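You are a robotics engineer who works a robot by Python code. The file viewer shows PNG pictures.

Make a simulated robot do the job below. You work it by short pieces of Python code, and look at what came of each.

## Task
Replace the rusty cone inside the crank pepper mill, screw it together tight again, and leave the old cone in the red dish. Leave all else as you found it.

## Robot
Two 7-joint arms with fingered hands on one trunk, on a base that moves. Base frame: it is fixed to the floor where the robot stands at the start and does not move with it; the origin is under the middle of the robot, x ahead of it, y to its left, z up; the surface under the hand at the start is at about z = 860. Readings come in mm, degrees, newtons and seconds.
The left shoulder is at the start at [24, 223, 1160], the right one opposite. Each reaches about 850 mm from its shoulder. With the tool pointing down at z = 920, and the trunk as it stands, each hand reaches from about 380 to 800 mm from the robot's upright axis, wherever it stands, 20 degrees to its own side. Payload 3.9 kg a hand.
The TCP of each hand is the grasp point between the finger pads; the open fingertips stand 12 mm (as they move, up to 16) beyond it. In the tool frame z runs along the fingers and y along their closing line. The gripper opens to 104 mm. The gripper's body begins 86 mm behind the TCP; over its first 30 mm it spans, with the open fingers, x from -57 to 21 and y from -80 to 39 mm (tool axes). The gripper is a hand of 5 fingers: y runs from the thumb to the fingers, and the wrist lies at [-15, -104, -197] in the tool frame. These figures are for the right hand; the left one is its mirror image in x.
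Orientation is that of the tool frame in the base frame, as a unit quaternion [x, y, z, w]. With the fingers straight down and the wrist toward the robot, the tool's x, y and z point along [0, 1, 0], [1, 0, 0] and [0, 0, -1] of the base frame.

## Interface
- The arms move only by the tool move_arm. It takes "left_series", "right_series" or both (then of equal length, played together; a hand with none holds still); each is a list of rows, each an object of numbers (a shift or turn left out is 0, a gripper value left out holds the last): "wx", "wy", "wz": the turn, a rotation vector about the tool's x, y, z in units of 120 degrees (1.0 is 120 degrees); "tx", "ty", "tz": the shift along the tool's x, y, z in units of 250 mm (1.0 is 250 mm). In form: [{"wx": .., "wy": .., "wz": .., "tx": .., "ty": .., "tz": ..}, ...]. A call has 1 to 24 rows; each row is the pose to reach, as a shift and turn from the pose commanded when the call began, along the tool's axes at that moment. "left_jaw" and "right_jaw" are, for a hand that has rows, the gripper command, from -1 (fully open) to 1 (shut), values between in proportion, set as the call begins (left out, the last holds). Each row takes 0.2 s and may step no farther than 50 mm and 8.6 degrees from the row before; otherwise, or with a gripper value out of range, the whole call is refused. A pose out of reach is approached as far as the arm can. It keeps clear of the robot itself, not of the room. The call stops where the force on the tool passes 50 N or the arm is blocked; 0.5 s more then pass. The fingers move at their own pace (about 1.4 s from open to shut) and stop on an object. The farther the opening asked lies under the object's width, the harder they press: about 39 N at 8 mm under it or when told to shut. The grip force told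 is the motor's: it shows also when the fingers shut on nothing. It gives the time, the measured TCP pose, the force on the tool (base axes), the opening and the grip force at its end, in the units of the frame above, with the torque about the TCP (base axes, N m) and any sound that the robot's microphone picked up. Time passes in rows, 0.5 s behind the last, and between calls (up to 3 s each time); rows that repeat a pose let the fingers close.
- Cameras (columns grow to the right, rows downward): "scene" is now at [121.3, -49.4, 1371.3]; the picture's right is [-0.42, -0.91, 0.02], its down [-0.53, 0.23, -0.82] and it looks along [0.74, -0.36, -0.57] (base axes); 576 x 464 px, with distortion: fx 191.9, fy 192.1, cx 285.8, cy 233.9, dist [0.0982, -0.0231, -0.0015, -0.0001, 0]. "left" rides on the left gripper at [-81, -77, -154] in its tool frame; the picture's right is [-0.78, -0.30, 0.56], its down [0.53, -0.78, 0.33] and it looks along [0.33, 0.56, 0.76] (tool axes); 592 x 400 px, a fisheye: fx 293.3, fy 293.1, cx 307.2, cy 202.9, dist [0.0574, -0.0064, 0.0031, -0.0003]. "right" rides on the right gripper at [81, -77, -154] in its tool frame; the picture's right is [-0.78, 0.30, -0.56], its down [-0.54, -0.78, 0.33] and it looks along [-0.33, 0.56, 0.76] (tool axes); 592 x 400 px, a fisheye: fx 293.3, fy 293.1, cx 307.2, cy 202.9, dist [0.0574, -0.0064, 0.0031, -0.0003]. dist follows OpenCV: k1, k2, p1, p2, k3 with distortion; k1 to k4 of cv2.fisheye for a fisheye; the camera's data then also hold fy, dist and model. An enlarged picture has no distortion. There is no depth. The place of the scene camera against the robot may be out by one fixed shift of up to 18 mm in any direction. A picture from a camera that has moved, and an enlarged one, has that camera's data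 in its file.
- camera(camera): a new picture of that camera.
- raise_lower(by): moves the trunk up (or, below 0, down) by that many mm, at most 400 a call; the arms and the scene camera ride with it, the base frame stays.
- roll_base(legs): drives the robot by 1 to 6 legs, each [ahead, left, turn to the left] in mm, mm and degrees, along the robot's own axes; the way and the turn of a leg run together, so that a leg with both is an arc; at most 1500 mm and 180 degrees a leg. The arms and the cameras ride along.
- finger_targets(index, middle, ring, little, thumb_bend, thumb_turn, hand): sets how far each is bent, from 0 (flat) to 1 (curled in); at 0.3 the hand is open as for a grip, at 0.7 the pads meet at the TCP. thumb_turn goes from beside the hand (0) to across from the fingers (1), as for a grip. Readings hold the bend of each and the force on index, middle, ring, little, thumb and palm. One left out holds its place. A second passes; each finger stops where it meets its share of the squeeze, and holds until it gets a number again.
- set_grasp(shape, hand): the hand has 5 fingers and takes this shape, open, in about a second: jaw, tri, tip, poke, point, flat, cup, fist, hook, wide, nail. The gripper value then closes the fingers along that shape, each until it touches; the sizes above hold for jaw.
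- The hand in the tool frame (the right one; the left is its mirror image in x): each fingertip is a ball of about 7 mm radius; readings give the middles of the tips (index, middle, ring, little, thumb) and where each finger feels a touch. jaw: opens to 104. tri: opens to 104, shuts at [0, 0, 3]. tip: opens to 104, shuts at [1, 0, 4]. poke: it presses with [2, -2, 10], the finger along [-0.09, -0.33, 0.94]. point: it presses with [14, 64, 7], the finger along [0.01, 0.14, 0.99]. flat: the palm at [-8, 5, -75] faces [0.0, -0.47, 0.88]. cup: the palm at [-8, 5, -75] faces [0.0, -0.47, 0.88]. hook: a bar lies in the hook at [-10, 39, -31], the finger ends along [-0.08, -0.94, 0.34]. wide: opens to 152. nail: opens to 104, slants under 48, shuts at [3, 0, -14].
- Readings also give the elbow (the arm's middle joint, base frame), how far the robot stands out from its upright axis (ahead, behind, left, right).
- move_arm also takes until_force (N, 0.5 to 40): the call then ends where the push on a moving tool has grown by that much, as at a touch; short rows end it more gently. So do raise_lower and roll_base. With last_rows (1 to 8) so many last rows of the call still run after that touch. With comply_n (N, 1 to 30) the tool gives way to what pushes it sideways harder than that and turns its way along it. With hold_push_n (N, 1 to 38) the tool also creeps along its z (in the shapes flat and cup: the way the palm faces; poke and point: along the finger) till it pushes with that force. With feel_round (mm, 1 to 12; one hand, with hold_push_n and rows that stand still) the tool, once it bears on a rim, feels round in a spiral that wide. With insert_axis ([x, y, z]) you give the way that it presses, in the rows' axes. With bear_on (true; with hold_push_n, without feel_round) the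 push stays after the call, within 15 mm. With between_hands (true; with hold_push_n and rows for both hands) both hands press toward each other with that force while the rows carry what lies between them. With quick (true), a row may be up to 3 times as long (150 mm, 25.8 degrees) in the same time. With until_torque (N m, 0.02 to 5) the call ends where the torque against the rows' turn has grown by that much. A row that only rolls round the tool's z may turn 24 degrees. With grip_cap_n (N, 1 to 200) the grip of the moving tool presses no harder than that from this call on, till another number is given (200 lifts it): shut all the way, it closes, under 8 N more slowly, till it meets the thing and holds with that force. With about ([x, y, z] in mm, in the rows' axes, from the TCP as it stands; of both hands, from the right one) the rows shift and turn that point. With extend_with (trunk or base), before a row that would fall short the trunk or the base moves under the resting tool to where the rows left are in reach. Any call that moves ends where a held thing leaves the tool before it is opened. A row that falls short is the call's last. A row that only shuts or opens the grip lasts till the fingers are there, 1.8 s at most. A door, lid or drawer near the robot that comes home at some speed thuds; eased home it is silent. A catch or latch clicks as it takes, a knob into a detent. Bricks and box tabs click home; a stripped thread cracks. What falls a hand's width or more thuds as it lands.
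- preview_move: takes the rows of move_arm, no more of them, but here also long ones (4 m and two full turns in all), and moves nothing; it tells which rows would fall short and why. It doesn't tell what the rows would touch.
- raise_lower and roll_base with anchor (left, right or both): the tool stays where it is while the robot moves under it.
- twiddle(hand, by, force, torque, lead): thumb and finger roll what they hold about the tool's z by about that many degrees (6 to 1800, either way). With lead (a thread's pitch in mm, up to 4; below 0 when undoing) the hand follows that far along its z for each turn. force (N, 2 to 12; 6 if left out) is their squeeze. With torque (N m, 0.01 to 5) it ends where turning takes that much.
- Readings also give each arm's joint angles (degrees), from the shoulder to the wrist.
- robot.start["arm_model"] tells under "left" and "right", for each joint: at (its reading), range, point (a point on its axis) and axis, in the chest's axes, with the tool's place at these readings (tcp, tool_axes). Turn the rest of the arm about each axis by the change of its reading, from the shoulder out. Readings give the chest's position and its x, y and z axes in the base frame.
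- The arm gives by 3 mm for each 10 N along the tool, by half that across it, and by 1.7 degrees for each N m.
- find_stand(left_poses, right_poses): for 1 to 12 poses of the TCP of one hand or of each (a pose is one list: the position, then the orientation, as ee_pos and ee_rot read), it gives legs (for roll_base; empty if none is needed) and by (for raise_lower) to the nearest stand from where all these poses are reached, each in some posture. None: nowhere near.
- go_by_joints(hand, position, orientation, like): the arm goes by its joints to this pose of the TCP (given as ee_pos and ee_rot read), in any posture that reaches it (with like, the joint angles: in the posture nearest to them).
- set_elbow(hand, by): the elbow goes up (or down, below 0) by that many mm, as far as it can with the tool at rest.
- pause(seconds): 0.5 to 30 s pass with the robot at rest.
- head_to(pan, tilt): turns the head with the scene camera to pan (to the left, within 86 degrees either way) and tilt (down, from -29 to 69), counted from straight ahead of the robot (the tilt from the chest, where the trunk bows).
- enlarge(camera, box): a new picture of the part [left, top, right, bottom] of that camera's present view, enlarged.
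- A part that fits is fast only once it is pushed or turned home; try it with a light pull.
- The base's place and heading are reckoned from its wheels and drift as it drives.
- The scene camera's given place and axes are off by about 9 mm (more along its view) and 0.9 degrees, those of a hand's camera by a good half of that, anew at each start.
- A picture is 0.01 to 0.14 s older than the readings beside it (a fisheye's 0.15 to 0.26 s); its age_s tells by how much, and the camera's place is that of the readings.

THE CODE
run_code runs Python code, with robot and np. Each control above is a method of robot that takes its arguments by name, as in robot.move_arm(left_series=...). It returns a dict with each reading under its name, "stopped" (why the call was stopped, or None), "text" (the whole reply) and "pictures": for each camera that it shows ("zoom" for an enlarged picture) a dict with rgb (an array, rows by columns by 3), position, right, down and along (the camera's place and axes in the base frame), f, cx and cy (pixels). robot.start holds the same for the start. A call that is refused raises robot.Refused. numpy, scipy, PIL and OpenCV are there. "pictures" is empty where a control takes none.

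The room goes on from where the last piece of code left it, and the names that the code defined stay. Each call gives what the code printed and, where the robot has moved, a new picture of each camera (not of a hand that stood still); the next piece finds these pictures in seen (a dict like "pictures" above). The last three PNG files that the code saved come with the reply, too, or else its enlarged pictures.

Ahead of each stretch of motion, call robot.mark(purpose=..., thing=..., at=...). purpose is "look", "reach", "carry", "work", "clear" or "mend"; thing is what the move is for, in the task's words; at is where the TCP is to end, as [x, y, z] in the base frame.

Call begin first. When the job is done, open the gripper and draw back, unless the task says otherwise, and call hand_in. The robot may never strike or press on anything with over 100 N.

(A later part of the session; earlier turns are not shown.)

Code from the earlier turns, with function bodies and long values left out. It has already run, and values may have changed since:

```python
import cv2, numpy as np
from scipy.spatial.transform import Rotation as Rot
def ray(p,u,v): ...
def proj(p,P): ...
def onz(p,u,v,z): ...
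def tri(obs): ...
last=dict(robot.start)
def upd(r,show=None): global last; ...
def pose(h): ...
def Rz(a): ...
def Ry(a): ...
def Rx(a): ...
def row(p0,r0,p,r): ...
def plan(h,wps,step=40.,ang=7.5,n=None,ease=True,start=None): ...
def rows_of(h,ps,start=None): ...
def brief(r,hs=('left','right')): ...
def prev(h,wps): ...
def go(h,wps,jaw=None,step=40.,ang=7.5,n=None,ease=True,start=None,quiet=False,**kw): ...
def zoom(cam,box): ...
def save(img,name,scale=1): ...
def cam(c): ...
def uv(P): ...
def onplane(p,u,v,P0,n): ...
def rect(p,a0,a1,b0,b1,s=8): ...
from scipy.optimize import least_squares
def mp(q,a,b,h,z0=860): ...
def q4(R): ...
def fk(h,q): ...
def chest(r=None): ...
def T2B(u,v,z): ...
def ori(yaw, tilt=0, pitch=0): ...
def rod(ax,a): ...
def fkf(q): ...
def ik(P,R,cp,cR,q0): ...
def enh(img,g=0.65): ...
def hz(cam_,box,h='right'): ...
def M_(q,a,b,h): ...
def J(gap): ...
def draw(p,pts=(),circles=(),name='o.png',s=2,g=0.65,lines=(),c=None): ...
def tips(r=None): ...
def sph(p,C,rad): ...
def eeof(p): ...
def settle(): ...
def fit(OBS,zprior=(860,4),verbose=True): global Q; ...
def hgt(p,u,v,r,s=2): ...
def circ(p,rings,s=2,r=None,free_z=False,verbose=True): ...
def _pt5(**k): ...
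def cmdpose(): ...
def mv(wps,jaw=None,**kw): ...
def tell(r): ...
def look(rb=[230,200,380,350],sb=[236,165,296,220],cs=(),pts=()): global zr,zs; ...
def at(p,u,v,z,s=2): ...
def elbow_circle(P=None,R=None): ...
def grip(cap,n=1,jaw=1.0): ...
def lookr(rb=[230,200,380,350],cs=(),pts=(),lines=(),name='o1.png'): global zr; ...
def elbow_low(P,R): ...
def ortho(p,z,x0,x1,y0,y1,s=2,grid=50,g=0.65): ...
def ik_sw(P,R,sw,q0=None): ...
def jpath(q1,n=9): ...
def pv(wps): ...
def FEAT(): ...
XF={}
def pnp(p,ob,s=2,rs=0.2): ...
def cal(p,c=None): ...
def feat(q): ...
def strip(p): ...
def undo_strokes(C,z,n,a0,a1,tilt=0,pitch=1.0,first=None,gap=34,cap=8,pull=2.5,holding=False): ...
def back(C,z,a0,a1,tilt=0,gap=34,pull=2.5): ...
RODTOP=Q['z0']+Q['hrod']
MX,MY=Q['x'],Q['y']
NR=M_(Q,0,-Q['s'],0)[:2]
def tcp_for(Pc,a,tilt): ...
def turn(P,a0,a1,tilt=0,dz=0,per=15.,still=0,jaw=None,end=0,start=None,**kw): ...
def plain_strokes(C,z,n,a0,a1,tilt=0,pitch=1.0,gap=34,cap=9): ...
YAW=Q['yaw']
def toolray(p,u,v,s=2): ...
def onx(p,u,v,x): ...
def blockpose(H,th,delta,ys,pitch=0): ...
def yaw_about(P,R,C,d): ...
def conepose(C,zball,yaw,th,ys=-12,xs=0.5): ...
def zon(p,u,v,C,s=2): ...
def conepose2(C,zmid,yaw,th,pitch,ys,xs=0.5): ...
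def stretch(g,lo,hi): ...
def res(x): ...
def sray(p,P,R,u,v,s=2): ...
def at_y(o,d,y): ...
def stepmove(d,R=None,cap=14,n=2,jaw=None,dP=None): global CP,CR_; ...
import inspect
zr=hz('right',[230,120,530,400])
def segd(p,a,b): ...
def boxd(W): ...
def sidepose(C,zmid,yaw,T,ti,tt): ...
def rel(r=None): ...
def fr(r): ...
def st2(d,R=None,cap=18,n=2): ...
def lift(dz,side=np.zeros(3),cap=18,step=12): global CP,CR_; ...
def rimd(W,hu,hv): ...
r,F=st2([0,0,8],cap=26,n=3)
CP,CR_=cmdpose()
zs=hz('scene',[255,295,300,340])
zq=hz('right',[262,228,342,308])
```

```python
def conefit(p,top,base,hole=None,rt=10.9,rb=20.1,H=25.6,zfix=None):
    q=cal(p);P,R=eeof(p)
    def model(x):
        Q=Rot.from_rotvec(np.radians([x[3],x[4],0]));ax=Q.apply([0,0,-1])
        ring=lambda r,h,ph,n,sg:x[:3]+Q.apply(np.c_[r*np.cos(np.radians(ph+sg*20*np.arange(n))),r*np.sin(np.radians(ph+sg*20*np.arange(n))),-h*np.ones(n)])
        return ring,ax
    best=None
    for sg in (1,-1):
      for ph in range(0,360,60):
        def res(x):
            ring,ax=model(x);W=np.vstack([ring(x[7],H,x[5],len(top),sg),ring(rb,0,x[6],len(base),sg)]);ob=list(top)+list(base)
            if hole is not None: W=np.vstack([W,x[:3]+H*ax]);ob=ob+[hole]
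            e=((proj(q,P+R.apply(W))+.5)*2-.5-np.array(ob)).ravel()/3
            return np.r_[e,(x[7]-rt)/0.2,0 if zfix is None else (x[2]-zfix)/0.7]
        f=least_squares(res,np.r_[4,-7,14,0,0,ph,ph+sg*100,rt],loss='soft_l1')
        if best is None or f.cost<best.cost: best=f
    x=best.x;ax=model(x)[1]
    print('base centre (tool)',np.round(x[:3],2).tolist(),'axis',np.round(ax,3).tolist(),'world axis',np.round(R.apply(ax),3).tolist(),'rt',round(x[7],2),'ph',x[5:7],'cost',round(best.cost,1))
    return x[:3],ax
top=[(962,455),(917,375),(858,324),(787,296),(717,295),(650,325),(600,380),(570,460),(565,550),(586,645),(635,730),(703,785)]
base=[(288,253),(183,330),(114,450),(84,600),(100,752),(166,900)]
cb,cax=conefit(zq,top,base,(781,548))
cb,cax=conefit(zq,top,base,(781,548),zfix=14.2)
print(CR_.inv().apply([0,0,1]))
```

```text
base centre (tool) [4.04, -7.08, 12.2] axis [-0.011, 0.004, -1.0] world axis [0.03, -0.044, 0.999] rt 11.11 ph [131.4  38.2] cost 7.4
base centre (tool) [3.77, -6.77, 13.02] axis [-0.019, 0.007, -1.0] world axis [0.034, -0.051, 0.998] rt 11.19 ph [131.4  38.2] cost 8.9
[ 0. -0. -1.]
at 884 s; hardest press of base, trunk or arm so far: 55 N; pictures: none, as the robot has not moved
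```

```python
zs=hz('scene',[215,200,335,296]);draw(zs,[],[],'o2.png',g=0.8)
CB=np.array([3.9,-6.9,12.6]);CAX=np.array([-0.015,0.005,-1.0])
def upright(yaw):
    R=ori(yaw);return Rot.align_vectors([[0,0,1]],[R.apply(CAX)])[0]*R
Re=upright(18);Pe=np.array([MX,MY,1082+10])-Re.apply(CB)
print(Pe,[uv(Pe+Re.apply(t)) for t in last['right_fingertips']],'cam',Pe+Re.apply([81,-77,-154]))
pv([(CP+[0,0,60],CR_),(Pe+[-130,-5,25],Re),(Pe+[0,0,20],Re),(Pe,Re)])
```

```text
[ 839.   -39.3 1104.7] [array([ 809., -276., 1099.]), array([ 895., -292., 1122.]), array([ 886., -313., 1127.]), array([ 863., -332., 1138.]), array([ 759., -280., 1098.])] cam [ 739.3   15.9 1257.1]
every row is in reach
at 884 s; hardest press of base, trunk or arm so far: 55 N; pictures: scene, o2.png
```

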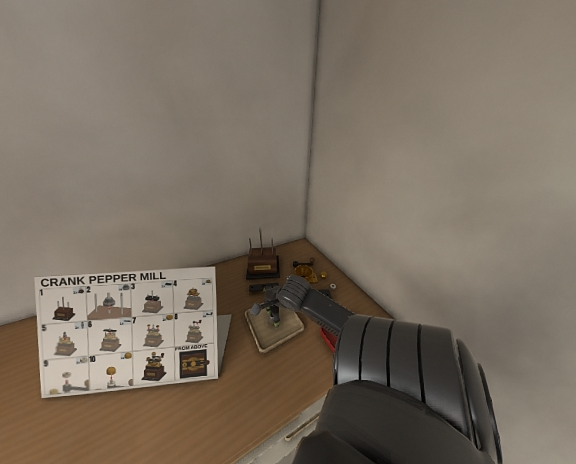

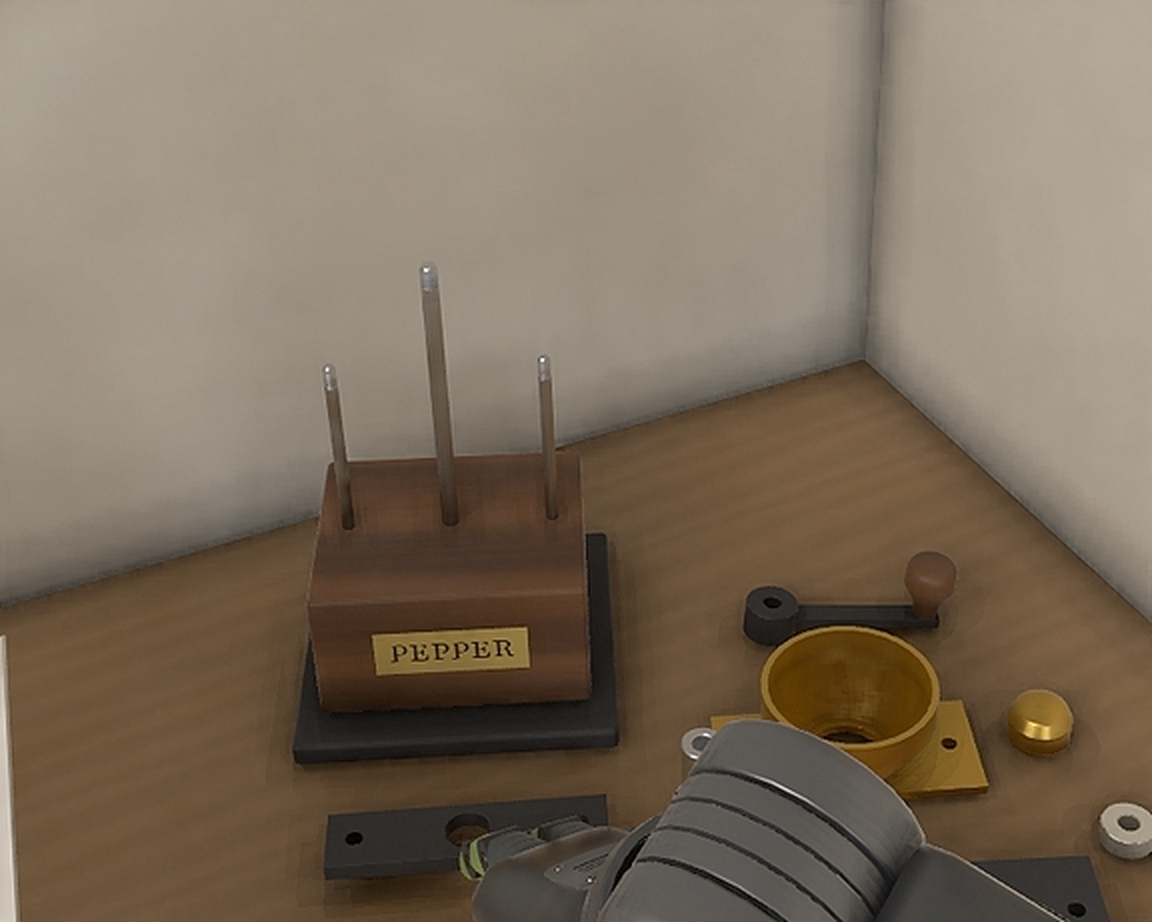

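```python
for u,v in [(5,605),(310,518),(600,433),(862,361),(1145,618)]:
    Q=at(zs,u,v,862);print(Q,uv(Q))
print(uv(at(zs,451,520,942)),uv(np.array([MX,MY,942])))
```

```text
[910.  188.4 862. ] [925. -86. 862.]
[953.5  33.4 862. ] [ 922. -247.  862.]
[1002.5 -133.8  862. ] [ 920. -421.  862.]
[1047.5 -303.8  862. ] [ 913. -597.  862.]
[ 787.5 -378.8  862. ] [ 642. -593.  862.]
[ 784. -280.  942.] [ 784. -279.  942.]
at 884 s; hardest press of base, trunk or arm so far: 55 N; pictures: none, as the robot has not moved
```

```python
robot.mark(purpose="carry", thing="new cone to the centre rod", at=list(map(float,np.round(Pe))))
r=mv([(CP+[3,0,50],CR_),(Pe+[-130,-4,12],Re),(Pe+[-25,0,16],Re),(Pe+[0,0,10],Re)],step=24,ang=5,grip_cap_n=26);fr(r)
look(rb=[200,190,380,370],sb=[240,200,285,245])
```

```text
t 888.1 stopped: None
right pos [838.5, -39.0, 1116.8] y [0.952, 0.306, 0.004] z [0.007, -0.01, -1.0] F [0.3, -0.2, -1.3] T [-0.03, -0.01, 0.03] gap 33.8 grip 5.0 ff [5.1, 0.1, 0.0, 0.1, 5.2, 0.0]
   joints [51.6, 59.5, -9.5, 63.3, 40.8, -81.3, 9.2] elbow [489.9, -199.7, 1185.2]
   settled [ 839.8  -38.9 1117. ] elbow uv [ 410. -334. 1185.] tips [6.9, 17.8, 5.7] [3.3, -31.5, 6.6]
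    ["right joints allow a turn about the tool's z of: [80.0, -50.0]", 'hardest press of base, trunk or arm so far: 55 N', 'stops so far: 1']
888.1 F [0.3, -0.2, -1.3] ff [5.1, 0.1, 0.0, 0.1, 5.2, 0.0] tips [ 6.9 17.8  5.7] [  3.3 -31.5   6.6] bend [0.6, 0.02, 0.03, 0.08, 0.09, 0.98] n [array([-4.5, -1.2,  0.3]), array([6.1, 2. , 0.9])]
at 888 s; hardest press of base, trunk or arm so far: 55 N; pictures: scene, right, o1.png, o2.png
```

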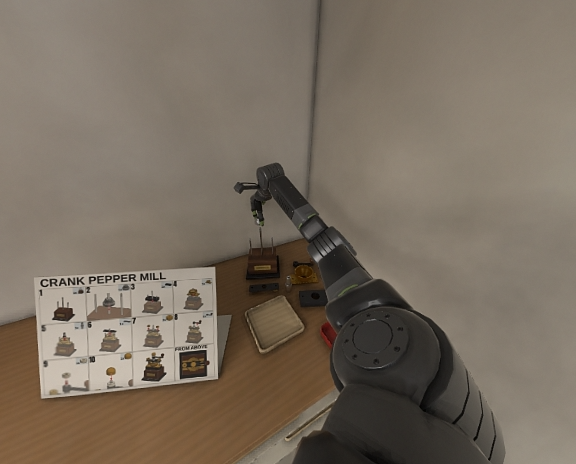

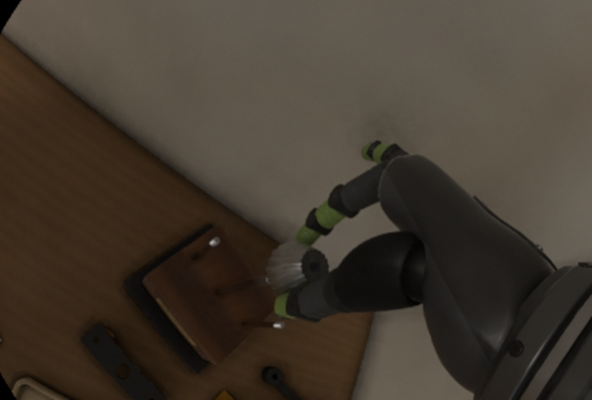

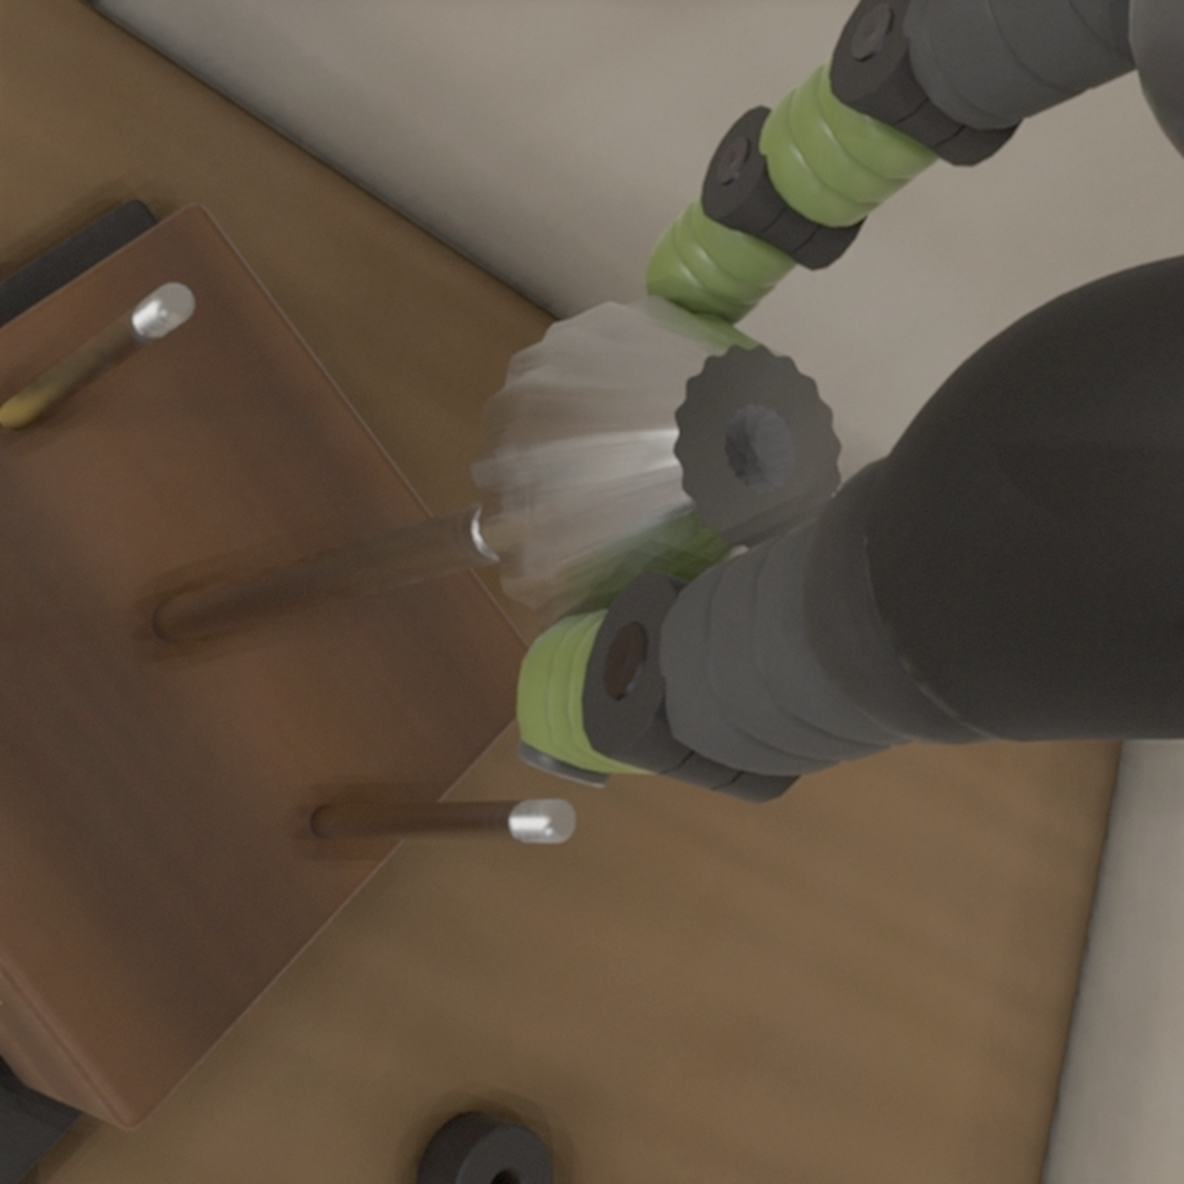

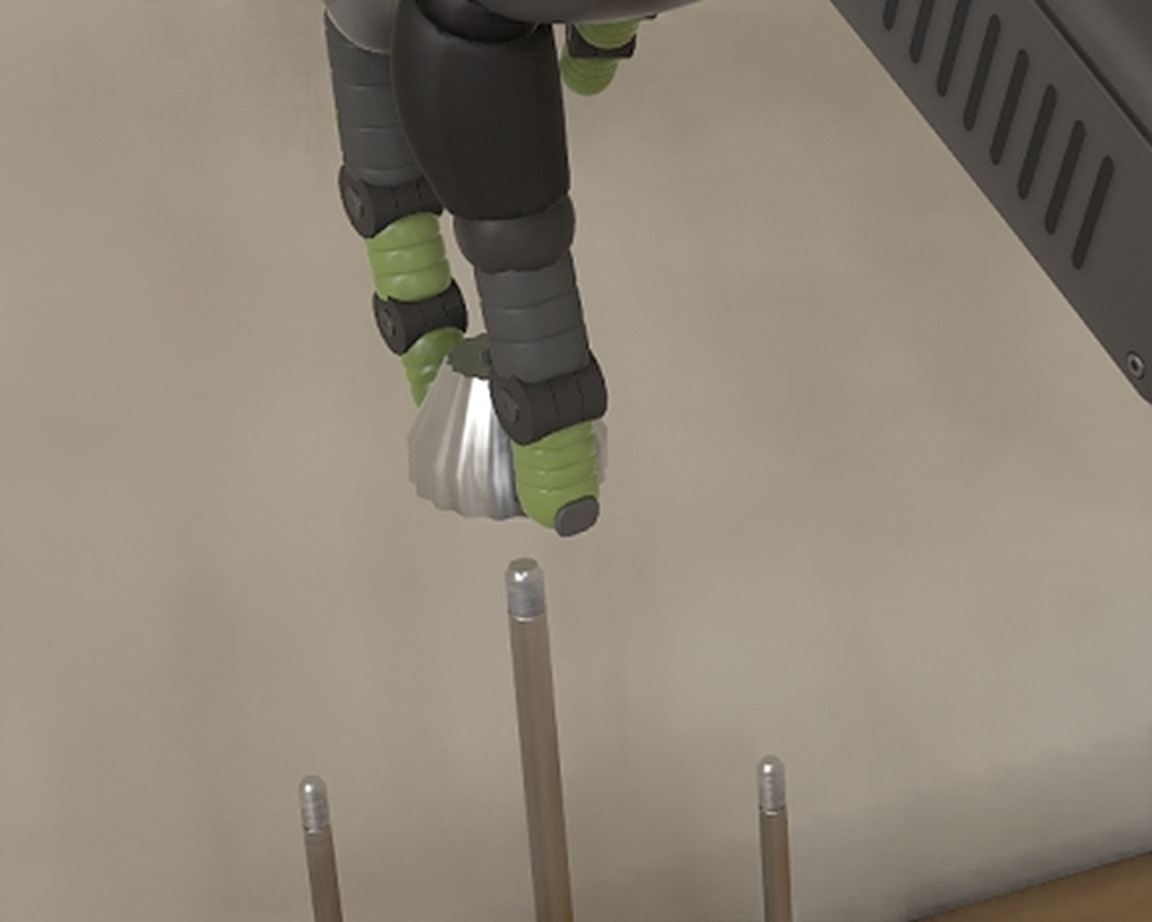

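```python
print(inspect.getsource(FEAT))
vP,vR=pnp(zr,{'sL':(177,301),'sR':(560,820),'b1BL':(196,203),'b1FR':(131,1131)})
cbW=vP+vR.apply(CB);print('cone base',cbW,'axis',np.round(vR.apply(CAX),3).tolist(),'cmd',cmdpose()[0])
ax=[cbW-vR.apply(CAX)*t for t in (-25.6,0,20,40)]
draw(zr,ax+[np.array([MX,MY,z]) for z in (942,1000,1072,1082)],[([MX,MY,z],4) for z in (942,1000,1050,1071)],'o1.png')
def lat(p,u,v,C):
    "sideways offset (mm, + left) of the ray through a pixel from the upright line at C"
    q=cal(p);a=onz(q,(u+.5)/2-.5,(v+.5)/2-.5,q['position'][2]-100);d=a-q['position'];d=d*np.sign(d@q['along']);n=np.cross([0,0,1.],d);n/=np.linalg.norm(n)
    return round(float(n@(q['position']-np.r_[C[:2],0])),2),np.round(n,2).tolist()
for uvp in [(507,465),(527,600),(552,900)]: print(uvp,lat(zs,*uvp,[MX,MY]))
for uvp in [(175,618),(330,575),(470,539)]: print(uvp,lat(zr,*uvp,[MX,MY]))
```

```text
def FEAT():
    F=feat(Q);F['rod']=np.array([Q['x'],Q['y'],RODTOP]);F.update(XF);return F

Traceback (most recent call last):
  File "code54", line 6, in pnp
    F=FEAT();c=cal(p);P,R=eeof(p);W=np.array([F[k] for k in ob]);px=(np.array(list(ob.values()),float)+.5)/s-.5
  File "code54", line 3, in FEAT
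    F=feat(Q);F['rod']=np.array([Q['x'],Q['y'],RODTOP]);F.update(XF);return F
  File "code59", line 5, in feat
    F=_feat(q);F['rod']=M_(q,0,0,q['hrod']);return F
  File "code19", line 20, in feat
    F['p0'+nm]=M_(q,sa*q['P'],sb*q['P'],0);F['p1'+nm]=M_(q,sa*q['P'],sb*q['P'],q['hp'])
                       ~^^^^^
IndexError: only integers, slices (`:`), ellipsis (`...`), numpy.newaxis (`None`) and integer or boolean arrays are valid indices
at 888 s; hardest press of base, trunk or arm so far: 55 N; pictures: none, as the robot has not moved
```

```python
MQ=dict(x=MX,y=MY,yaw=YAW,z0=862,P=72,hp=10,Ba=55,Bb=62,hb=80,Ra=28,Rb=60,hr=106,hpl=110.5,Ga=14.8,Gb=60,hg0=151.3,hg1=158.5,s=47.9,hn=174,lw=34,l0=40,l1=60,hrod=220)
def FEAT():
    F=feat(MQ);F['rod']=np.array([MX,MY,RODTOP]);F.update(XF);return F
vP,vR=pnp(zr,{'sL':(177,301),'sR':(560,820),'b1BL':(196,203),'b1FR':(131,1131)})
cbW=vP+vR.apply(CB);print('cone base',cbW,'axis',np.round(vR.apply(CAX),3).tolist(),'cmd',cmdpose()[0])
ax=[cbW-vR.apply(CAX)*t for t in (-25.6,0,20,40)]
draw(zr,ax+[np.array([MX,MY,z]) for z in (942,1000,1072,1082)],[([MX,MY,z],4) for z in (942,1000,1050,1071)],'o1.png')
def lat(p,u,v,C):
    "sideways offset (mm, + left) of the ray through a pixel from the upright line at C"
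    q=cal(p);a=onz(q,(u+.5)/2-.5,(v+.5)/2-.5,q['position'][2]-100);d=a-q['position'];d=d*np.sign(d@q['along']);n=np.cross([0,0,1.],d);n/=np.linalg.norm(n)
    return round(float(n@(q['position']-np.r_[C[:2],0])),2),np.round(n,2).tolist()
for uvp in [(507,465),(527,600),(552,900)]: print(uvp,lat(zs,*uvp,[MX,MY]))
for uvp in [(175,618),(330,575),(470,539)]: print(uvp,lat(zr,*uvp,[MX,MY]))
```

```text
visual TCP [ 839.   -38.6 1116.8] shift [-0.9  0.3 -0.2] rot [-0.07, 0.03, 0.08] res [-0.5  0.5  0.3 -0.6  1.  -0.4 -0.3  0.9]
cone base [ 831.4  -37.2 1104.1] axis [-0.003, -0.002, 1.0] cmd [ 839.1  -39.4 1114.6]
(507, 465) (1.0, [0.03, 1.0, -0.0])
(527, 600) (-0.62, [0.03, 1.0, -0.0])
(552, 900) (-0.36, [0.03, 1.0, -0.0])
(175, 618) (0.37, [0.53, 0.85, -0.0])
(330, 575) (0.11, [0.53, 0.85, -0.0])
(470, 539) (-0.42, [0.54, 0.84, -0.0])
at 888 s; hardest press of base, trunk or arm so far: 55 N; pictures: scene, o1.png
```

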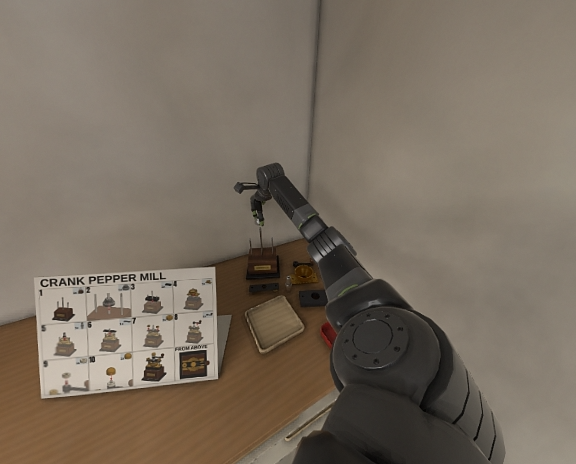

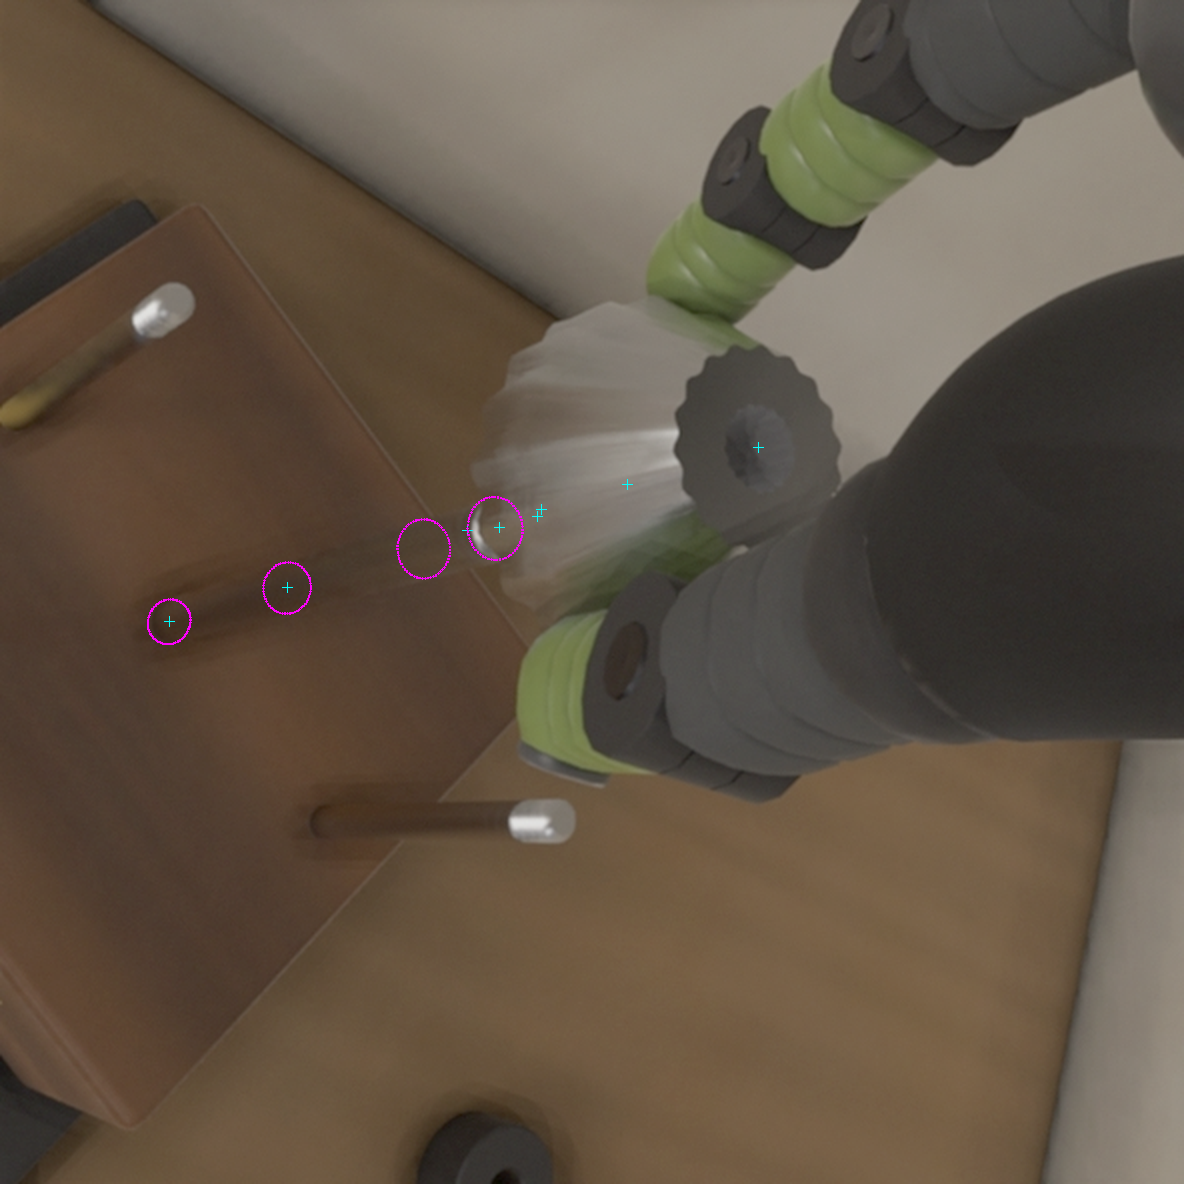

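```python
P0,R0_=cmdpose();P1=P0+[0.4,-1.3,0]
r=mv([(P1+[0,0,-14],Re)],step=8,grip_cap_n=26)
zs=hz('scene',[248,212,272,236]);draw(zs,[],[],'o2.png',g=0.8)
r=mv([(P1+[0,0,-32],Re)],step=2,ease=False,until_force=1.6,grip_cap_n=26);fr(r)
lookr([200,190,380,370]);zs2=hz('scene',[248,215,272,239]);draw(zs2,[],[],'o3.png',g=0.8)
```

```text
t 889.7 stopped: None
right pos [838.3, -40.2, 1101.3] y [0.952, 0.306, 0.009] z [0.013, -0.009, -1.0] F [0.7, -0.9, -1.5] T [0.0, 0.0, 0.05] gap 33.8 grip 5.0 ff [5.1, 0.1, 0.0, 0.0, 5.1, 0.0]
   joints [48.5, 59.7, -8.5, 64.1, 41.4, -79.6, 9.8] elbow [487.9, -204.4, 1179.5]
   settled [ 837.8  -40.6 1101.2] elbow uv [ 407. -338. 1180.] tips [6.9, 17.8, 5.7] [3.3, -31.5, 6.6]
    ["right joints allow a turn about the tool's z of: [80.0, -50.0]", 'hardest press of base, trunk or arm so far: 55 N', 'stops so far: 1']
t 892.0 stopped: None
right pos [839.6, -39.9, 1082.8] y [0.951, 0.309, 0.006] z [0.011, -0.013, -1.0] F [-0.9, -0.2, -1.6] T [-0.01, 0.01, 0.02] gap 33.8 grip 4.8 ff [4.8, 0.0, 0.0, 0.0, 5.5, 0.0]
   joints [46.0, 59.2, -7.9, 63.6, 41.5, -77.3, 10.0] elbow [485.8, -207.3, 1170.6]
   settled [ 840.6  -39.8 1082.7] elbow uv [ 404. -340. 1171.] tips [6.9, 17.8, 5.7] [3.3, -31.5, 6.6]
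    ["right joints allow a turn about the tool's z of: [80.0, -50.0]", 'hardest press of base, trunk or arm so far: 55 N', 'stops so far: 1']
892.0 F [-0.9, -0.2, -1.6] ff [4.8, 0.0, 0.0, 0.0, 5.5, 0.0] tips [ 6.9 17.8  5.7] [  3.3 -31.5   6.6] bend [0.6, 0.02, 0.03, 0.08, 0.09, 0.98] n [array([-4.8, -0.5, -0.1]), array([6.1, 1.3, 0.1])]
at 892 s; hardest press of base, trunk or arm so far: 55 N; pictures: scene, right, o2.png, o1.png, o3.png
```

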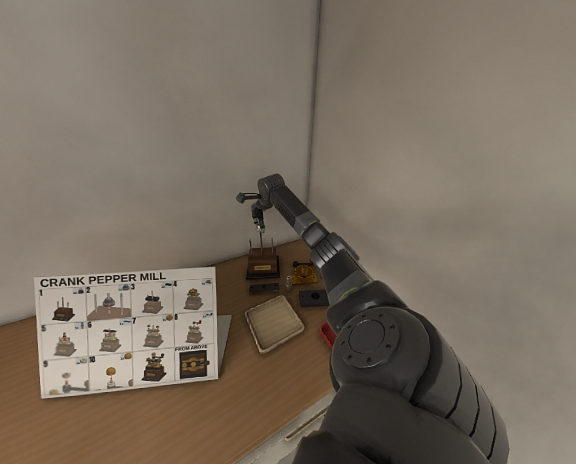

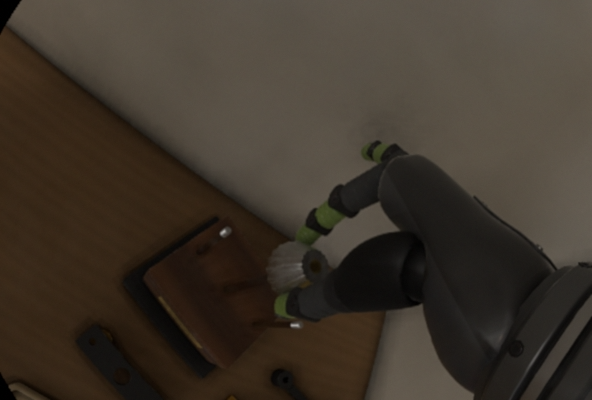

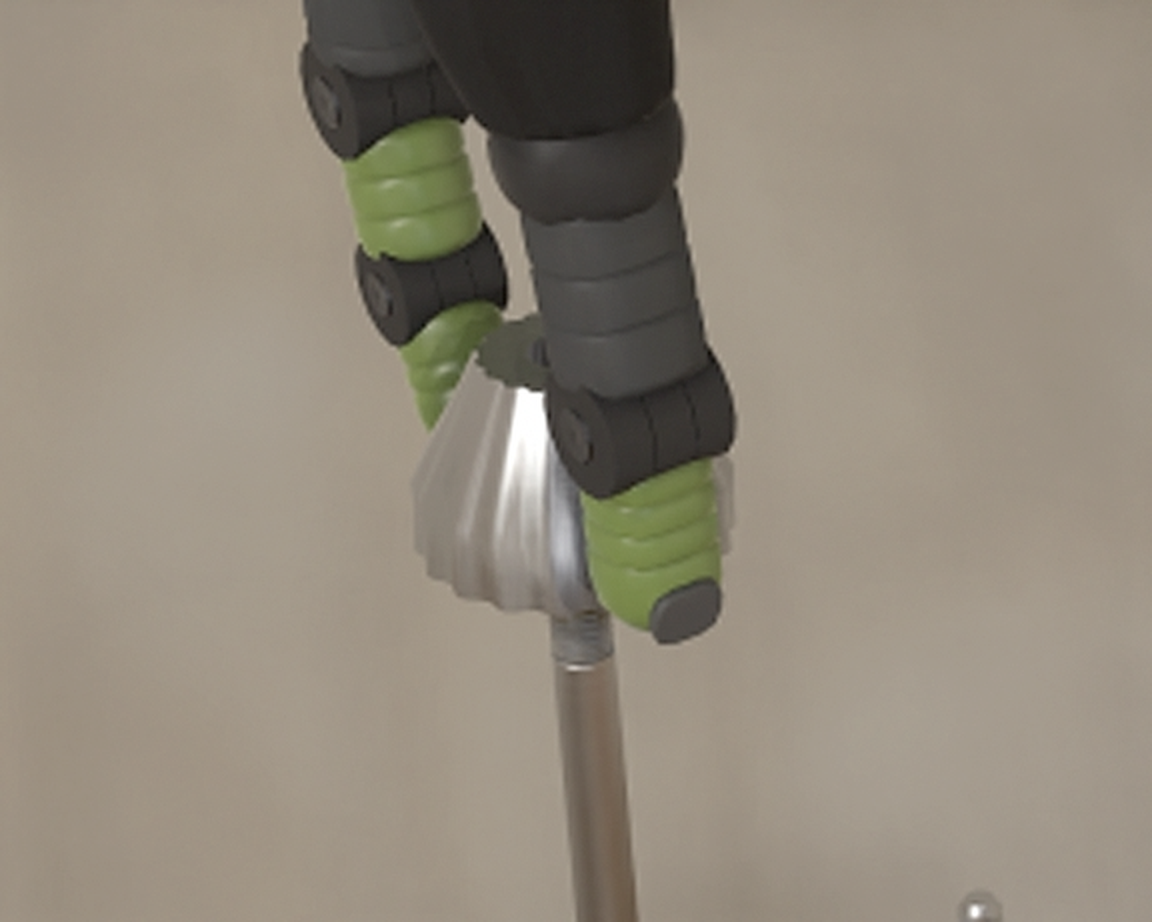

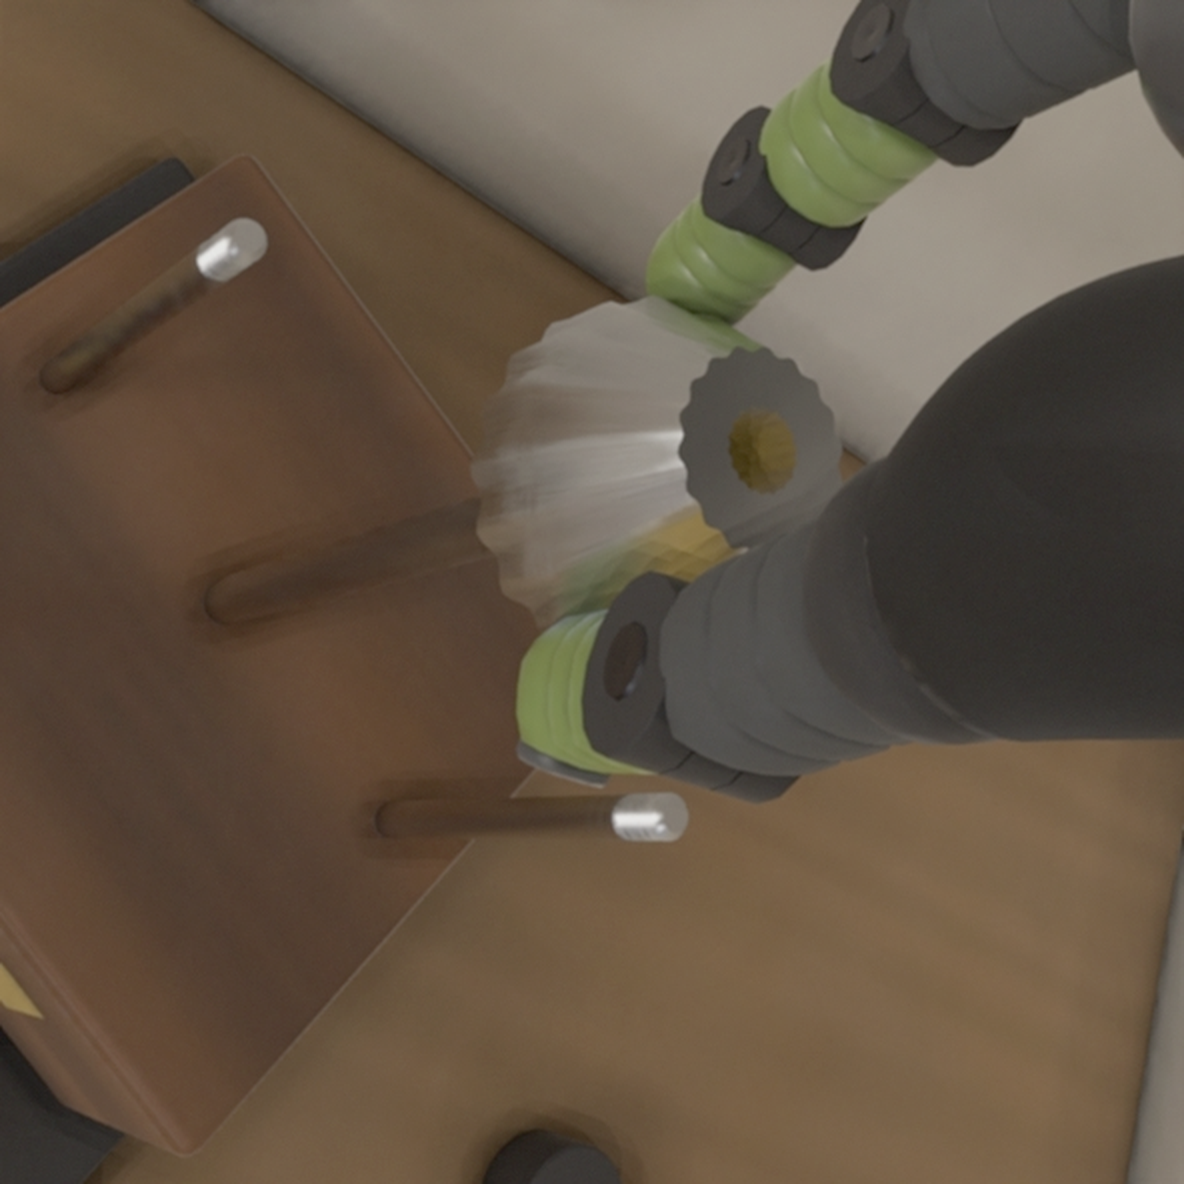

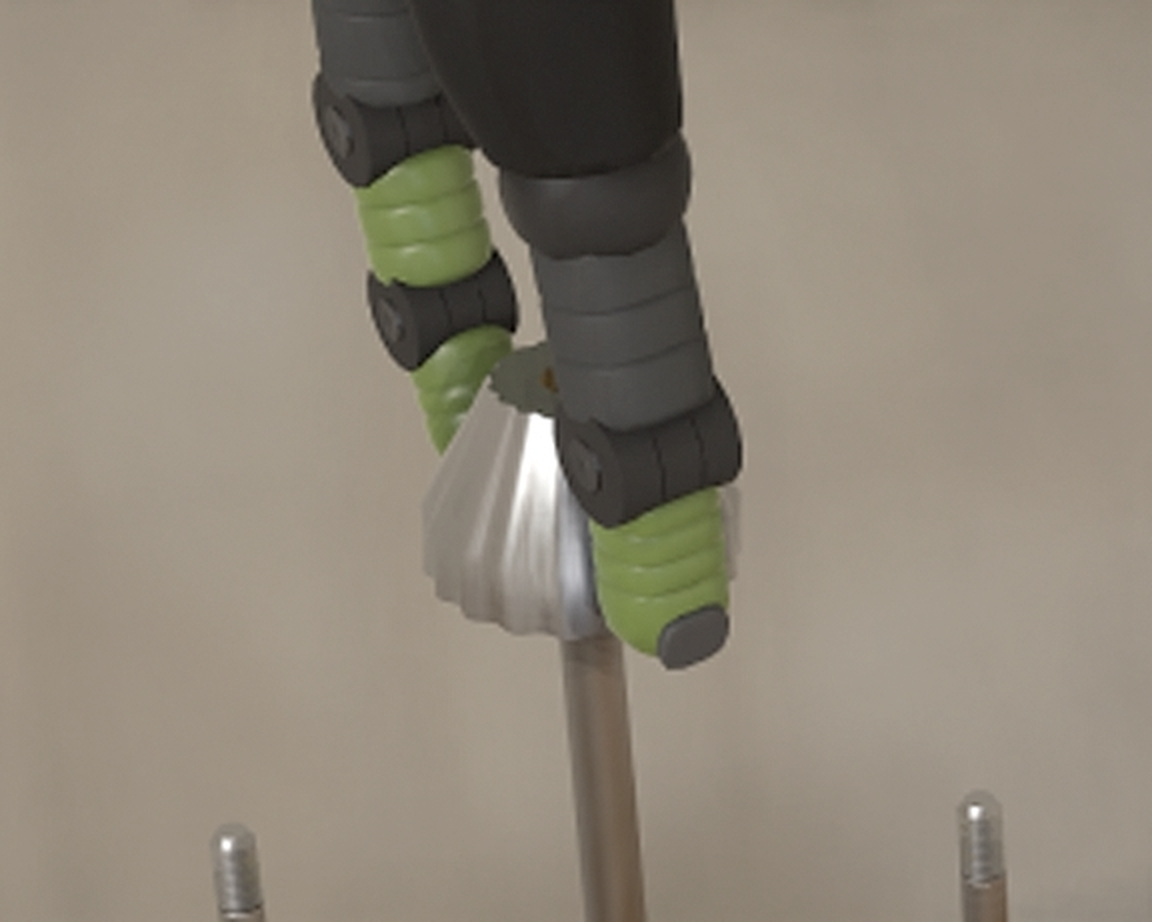

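```python
CP,CR_=cmdpose();CR_=Re
Mp=np.array([5.1,-6.85,6.15]);dl=np.array([3.6,49.3,-0.9]);dl/=np.linalg.norm(dl)
dw=Re.apply(dl);yh=np.r_[dw[:2],0]/np.linalg.norm(dw[:2]);eh=np.cross([0,0,1.],yh)
M0=CP+Re.apply(Mp)+[-0.5,0,0];print(M0)
def tipped(z,t):
    R=Rot.from_rotvec(np.radians(t)*yh)*Re;return np.r_[M0[:2],z]-R.apply(Mp),R
Pf,Rf=tipped(949.5,17)
print('stud top in tool',Rf.inv().apply(np.r_[NR[:2],1032.3]-Pf),'rod at palm',Rf.inv().apply(np.array([MX,MY,1035])-Pf))
r=mv([tipped(1060,0),tipped(1042,17),tipped(1020,17)],step=6,ang=3.5,ease=False,until_force=3,grip_cap_n=26);fr(r)
look(rb=[200,190,380,370],sb=[240,205,295,260])
```

```text
[ 831.   -38.1 1076.4]
stud top in tool [-13.7 -28.  -85.1] rod at palm [ 28.9  -7.9 -76. ]
t 895.0 stopped: None
right pos [839.4, -41.8, 1023.9] y [0.95, 0.313, -0.017] z [-0.102, 0.26, -0.96] F [-0.7, 1.1, -1.9] T [0.0, -0.04, 0.01] gap 33.8 grip 5.1 ff [5.0, 0.1, 0.1, 0.1, 5.5, 0.0]
   joints [38.2, 56.9, 3.0, 53.6, 55.1, -69.3, 3.5] elbow [472.7, -212.3, 1148.6]
   settled [ 839.8  -42.4 1024.5] elbow uv [ 390. -341. 1149.] tips [6.9, 17.8, 5.7] [3.3, -31.5, 6.6]
    ["right joints allow a turn about the tool's z of: [80.0, -30.0]", 'hardest press of base, trunk or arm so far: 55 N', 'stops so far: 1']
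895.0 F [-0.7, 1.1, -1.9] ff [5.0, 0.1, 0.1, 0.1, 5.5, 0.0] tips [ 6.9 17.8  5.7] [  3.3 -31.5   6.6] bend [0.6, 0.02, 0.03, 0.08, 0.09, 0.98] n [array([-4.5, -1.8, -0. ]), array([ 6.1,  2.2, -0.4])]
at 895 s; hardest press of base, trunk or arm so far: 55 N; pictures: scene, right, o1.png, o2.png
```

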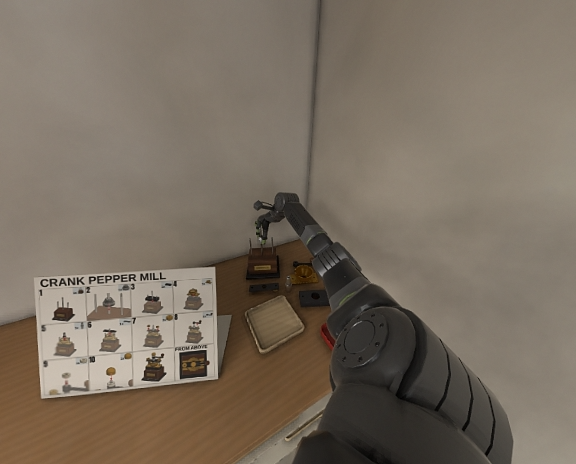

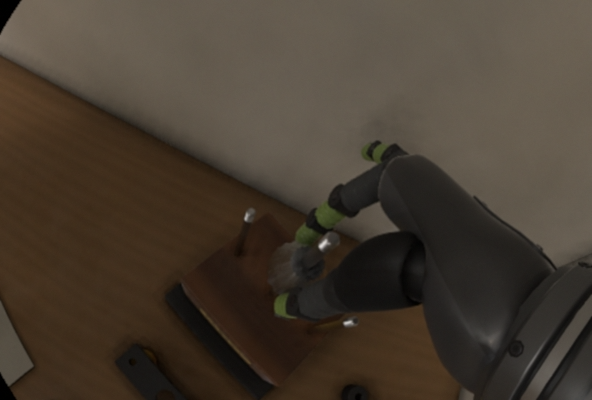

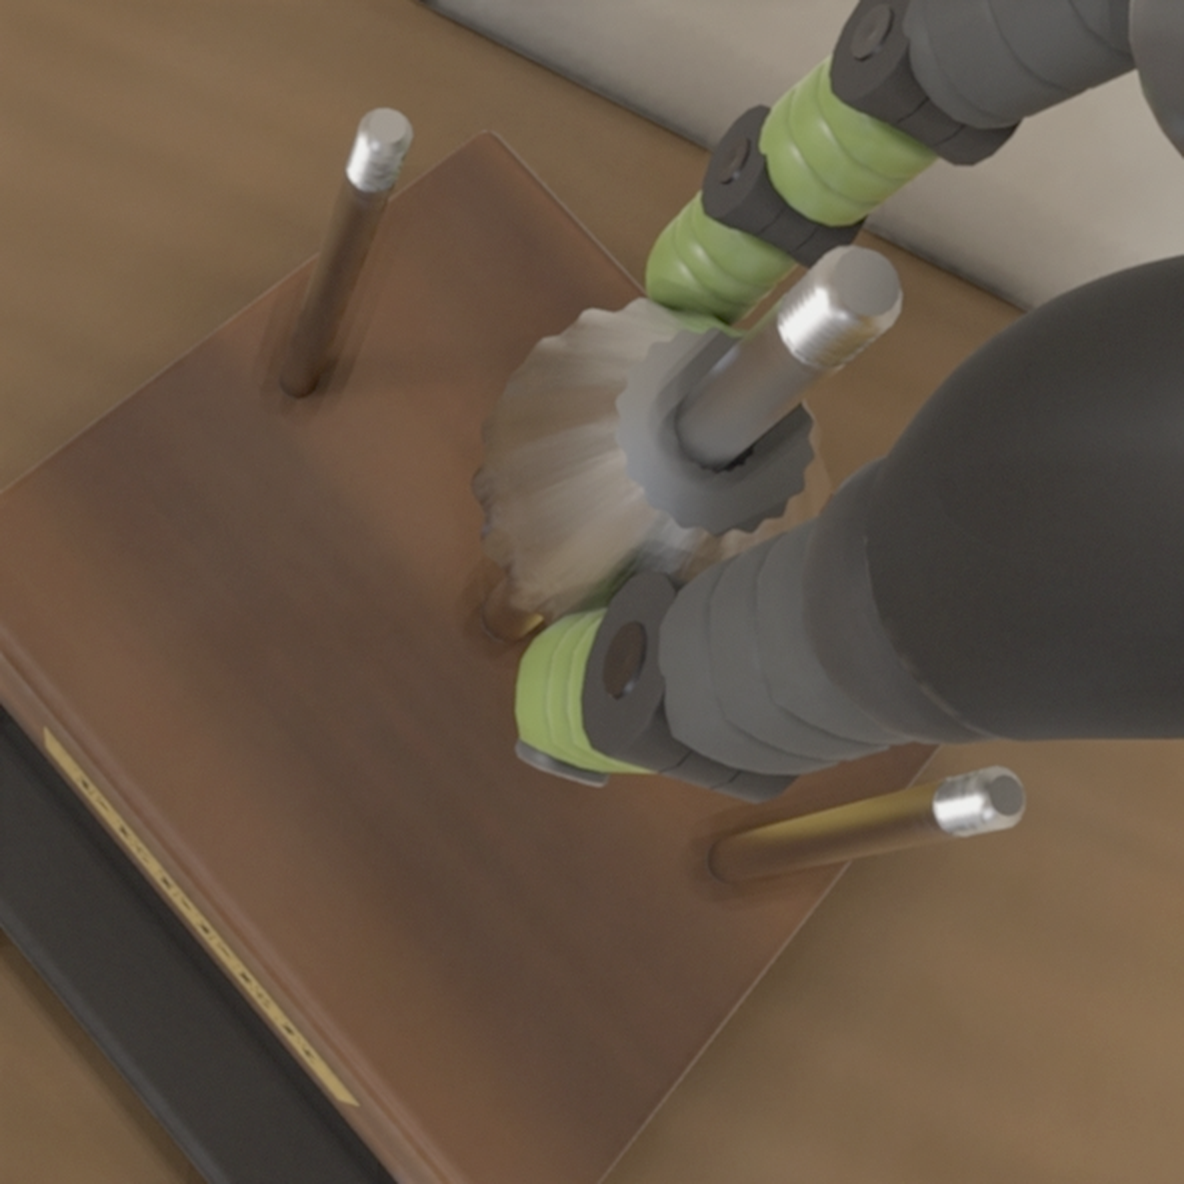

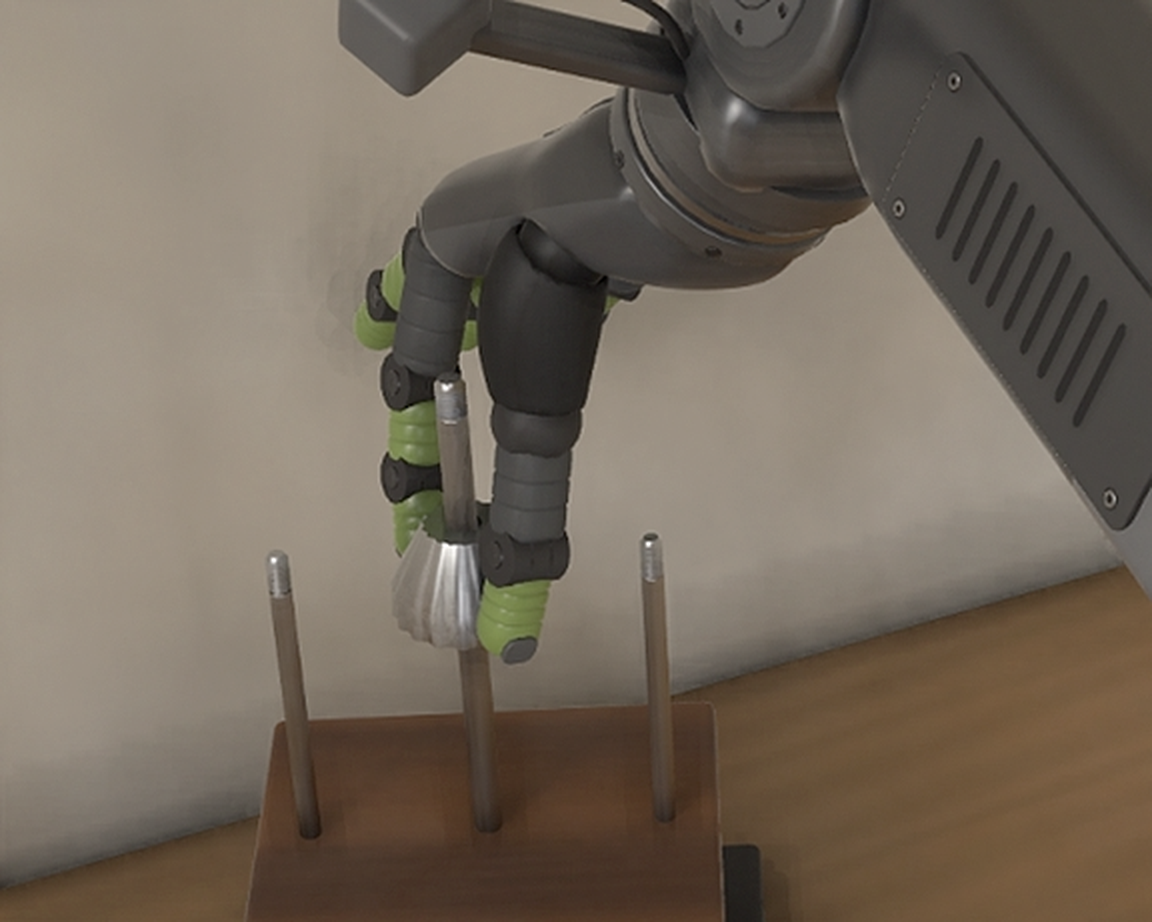

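```python
robot.mark(purpose="carry", thing="new cone down to its seat", at=list(map(float,np.round(Pf))))
M0=M0+[-0.3,0.6,0]
r=mv([tipped(1000,18),tipped(946,18)],step=5,ease=False,until_force=3.5,grip_cap_n=26);fr(r)
print(tips(r)[[0,4]])
look(rb=[200,190,380,370],sb=[245,232,290,272])
```

```text
t 898.8 stopped: stopped in row 15 (right hand): the force on the tool changed by as much as was asked; the commanded pose now lies on the row's line, as far along as the tool got
right pos [839.9, -41.4, 953.9] y [0.95, 0.312, -0.022] z [-0.111, 0.271, -0.956] F [0.3, -0.1, 0.1] T [-0.01, 0.0, -0.01] gap 33.8 grip 5.6 ff [5.3, 0.1, 0.0, 0.0, 5.4, 0.0]
   joints [34.7, 52.9, 4.3, 47.0, 56.2, -61.5, -2.1] elbow [468.2, -201.9, 1122.8]
   settled [838.9 -41.  953.8] elbow uv [ 389. -330. 1123.] tips [6.9, 17.8, 5.7] [2.5, -28.7, 7.3]
    ["right joints allow a turn about the tool's z of: [70.0, -20.0]", 'hardest press of base, trunk or arm so far: 55 N', 'stops so far: 1', "stopped in row 15 (right hand): the force on the tool changed by as much as was asked; the commanded pose now lies on the row's line, as far along as the tool got"]
898.8 F [0.3, -0.1, 0.1] ff [5.3, 0.1, 0.0, 0.0, 5.4, 0.0] tips [ 6.9 17.8  5.7] [  2.5 -28.7   7.3] bend [0.59, 0.02, 0.03, 0.08, 0.09, 0.98] n [array([-5.7, -1.5, -1.1]), array([3.4, 0.6, 0.9])]
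[[854.2 -28.  950.1]
 [811.1 -46.1 948.3]]
at 899 s; hardest press of base, trunk or arm so far: 55 N; pictures: scene, right, o1.png, o2.png
```

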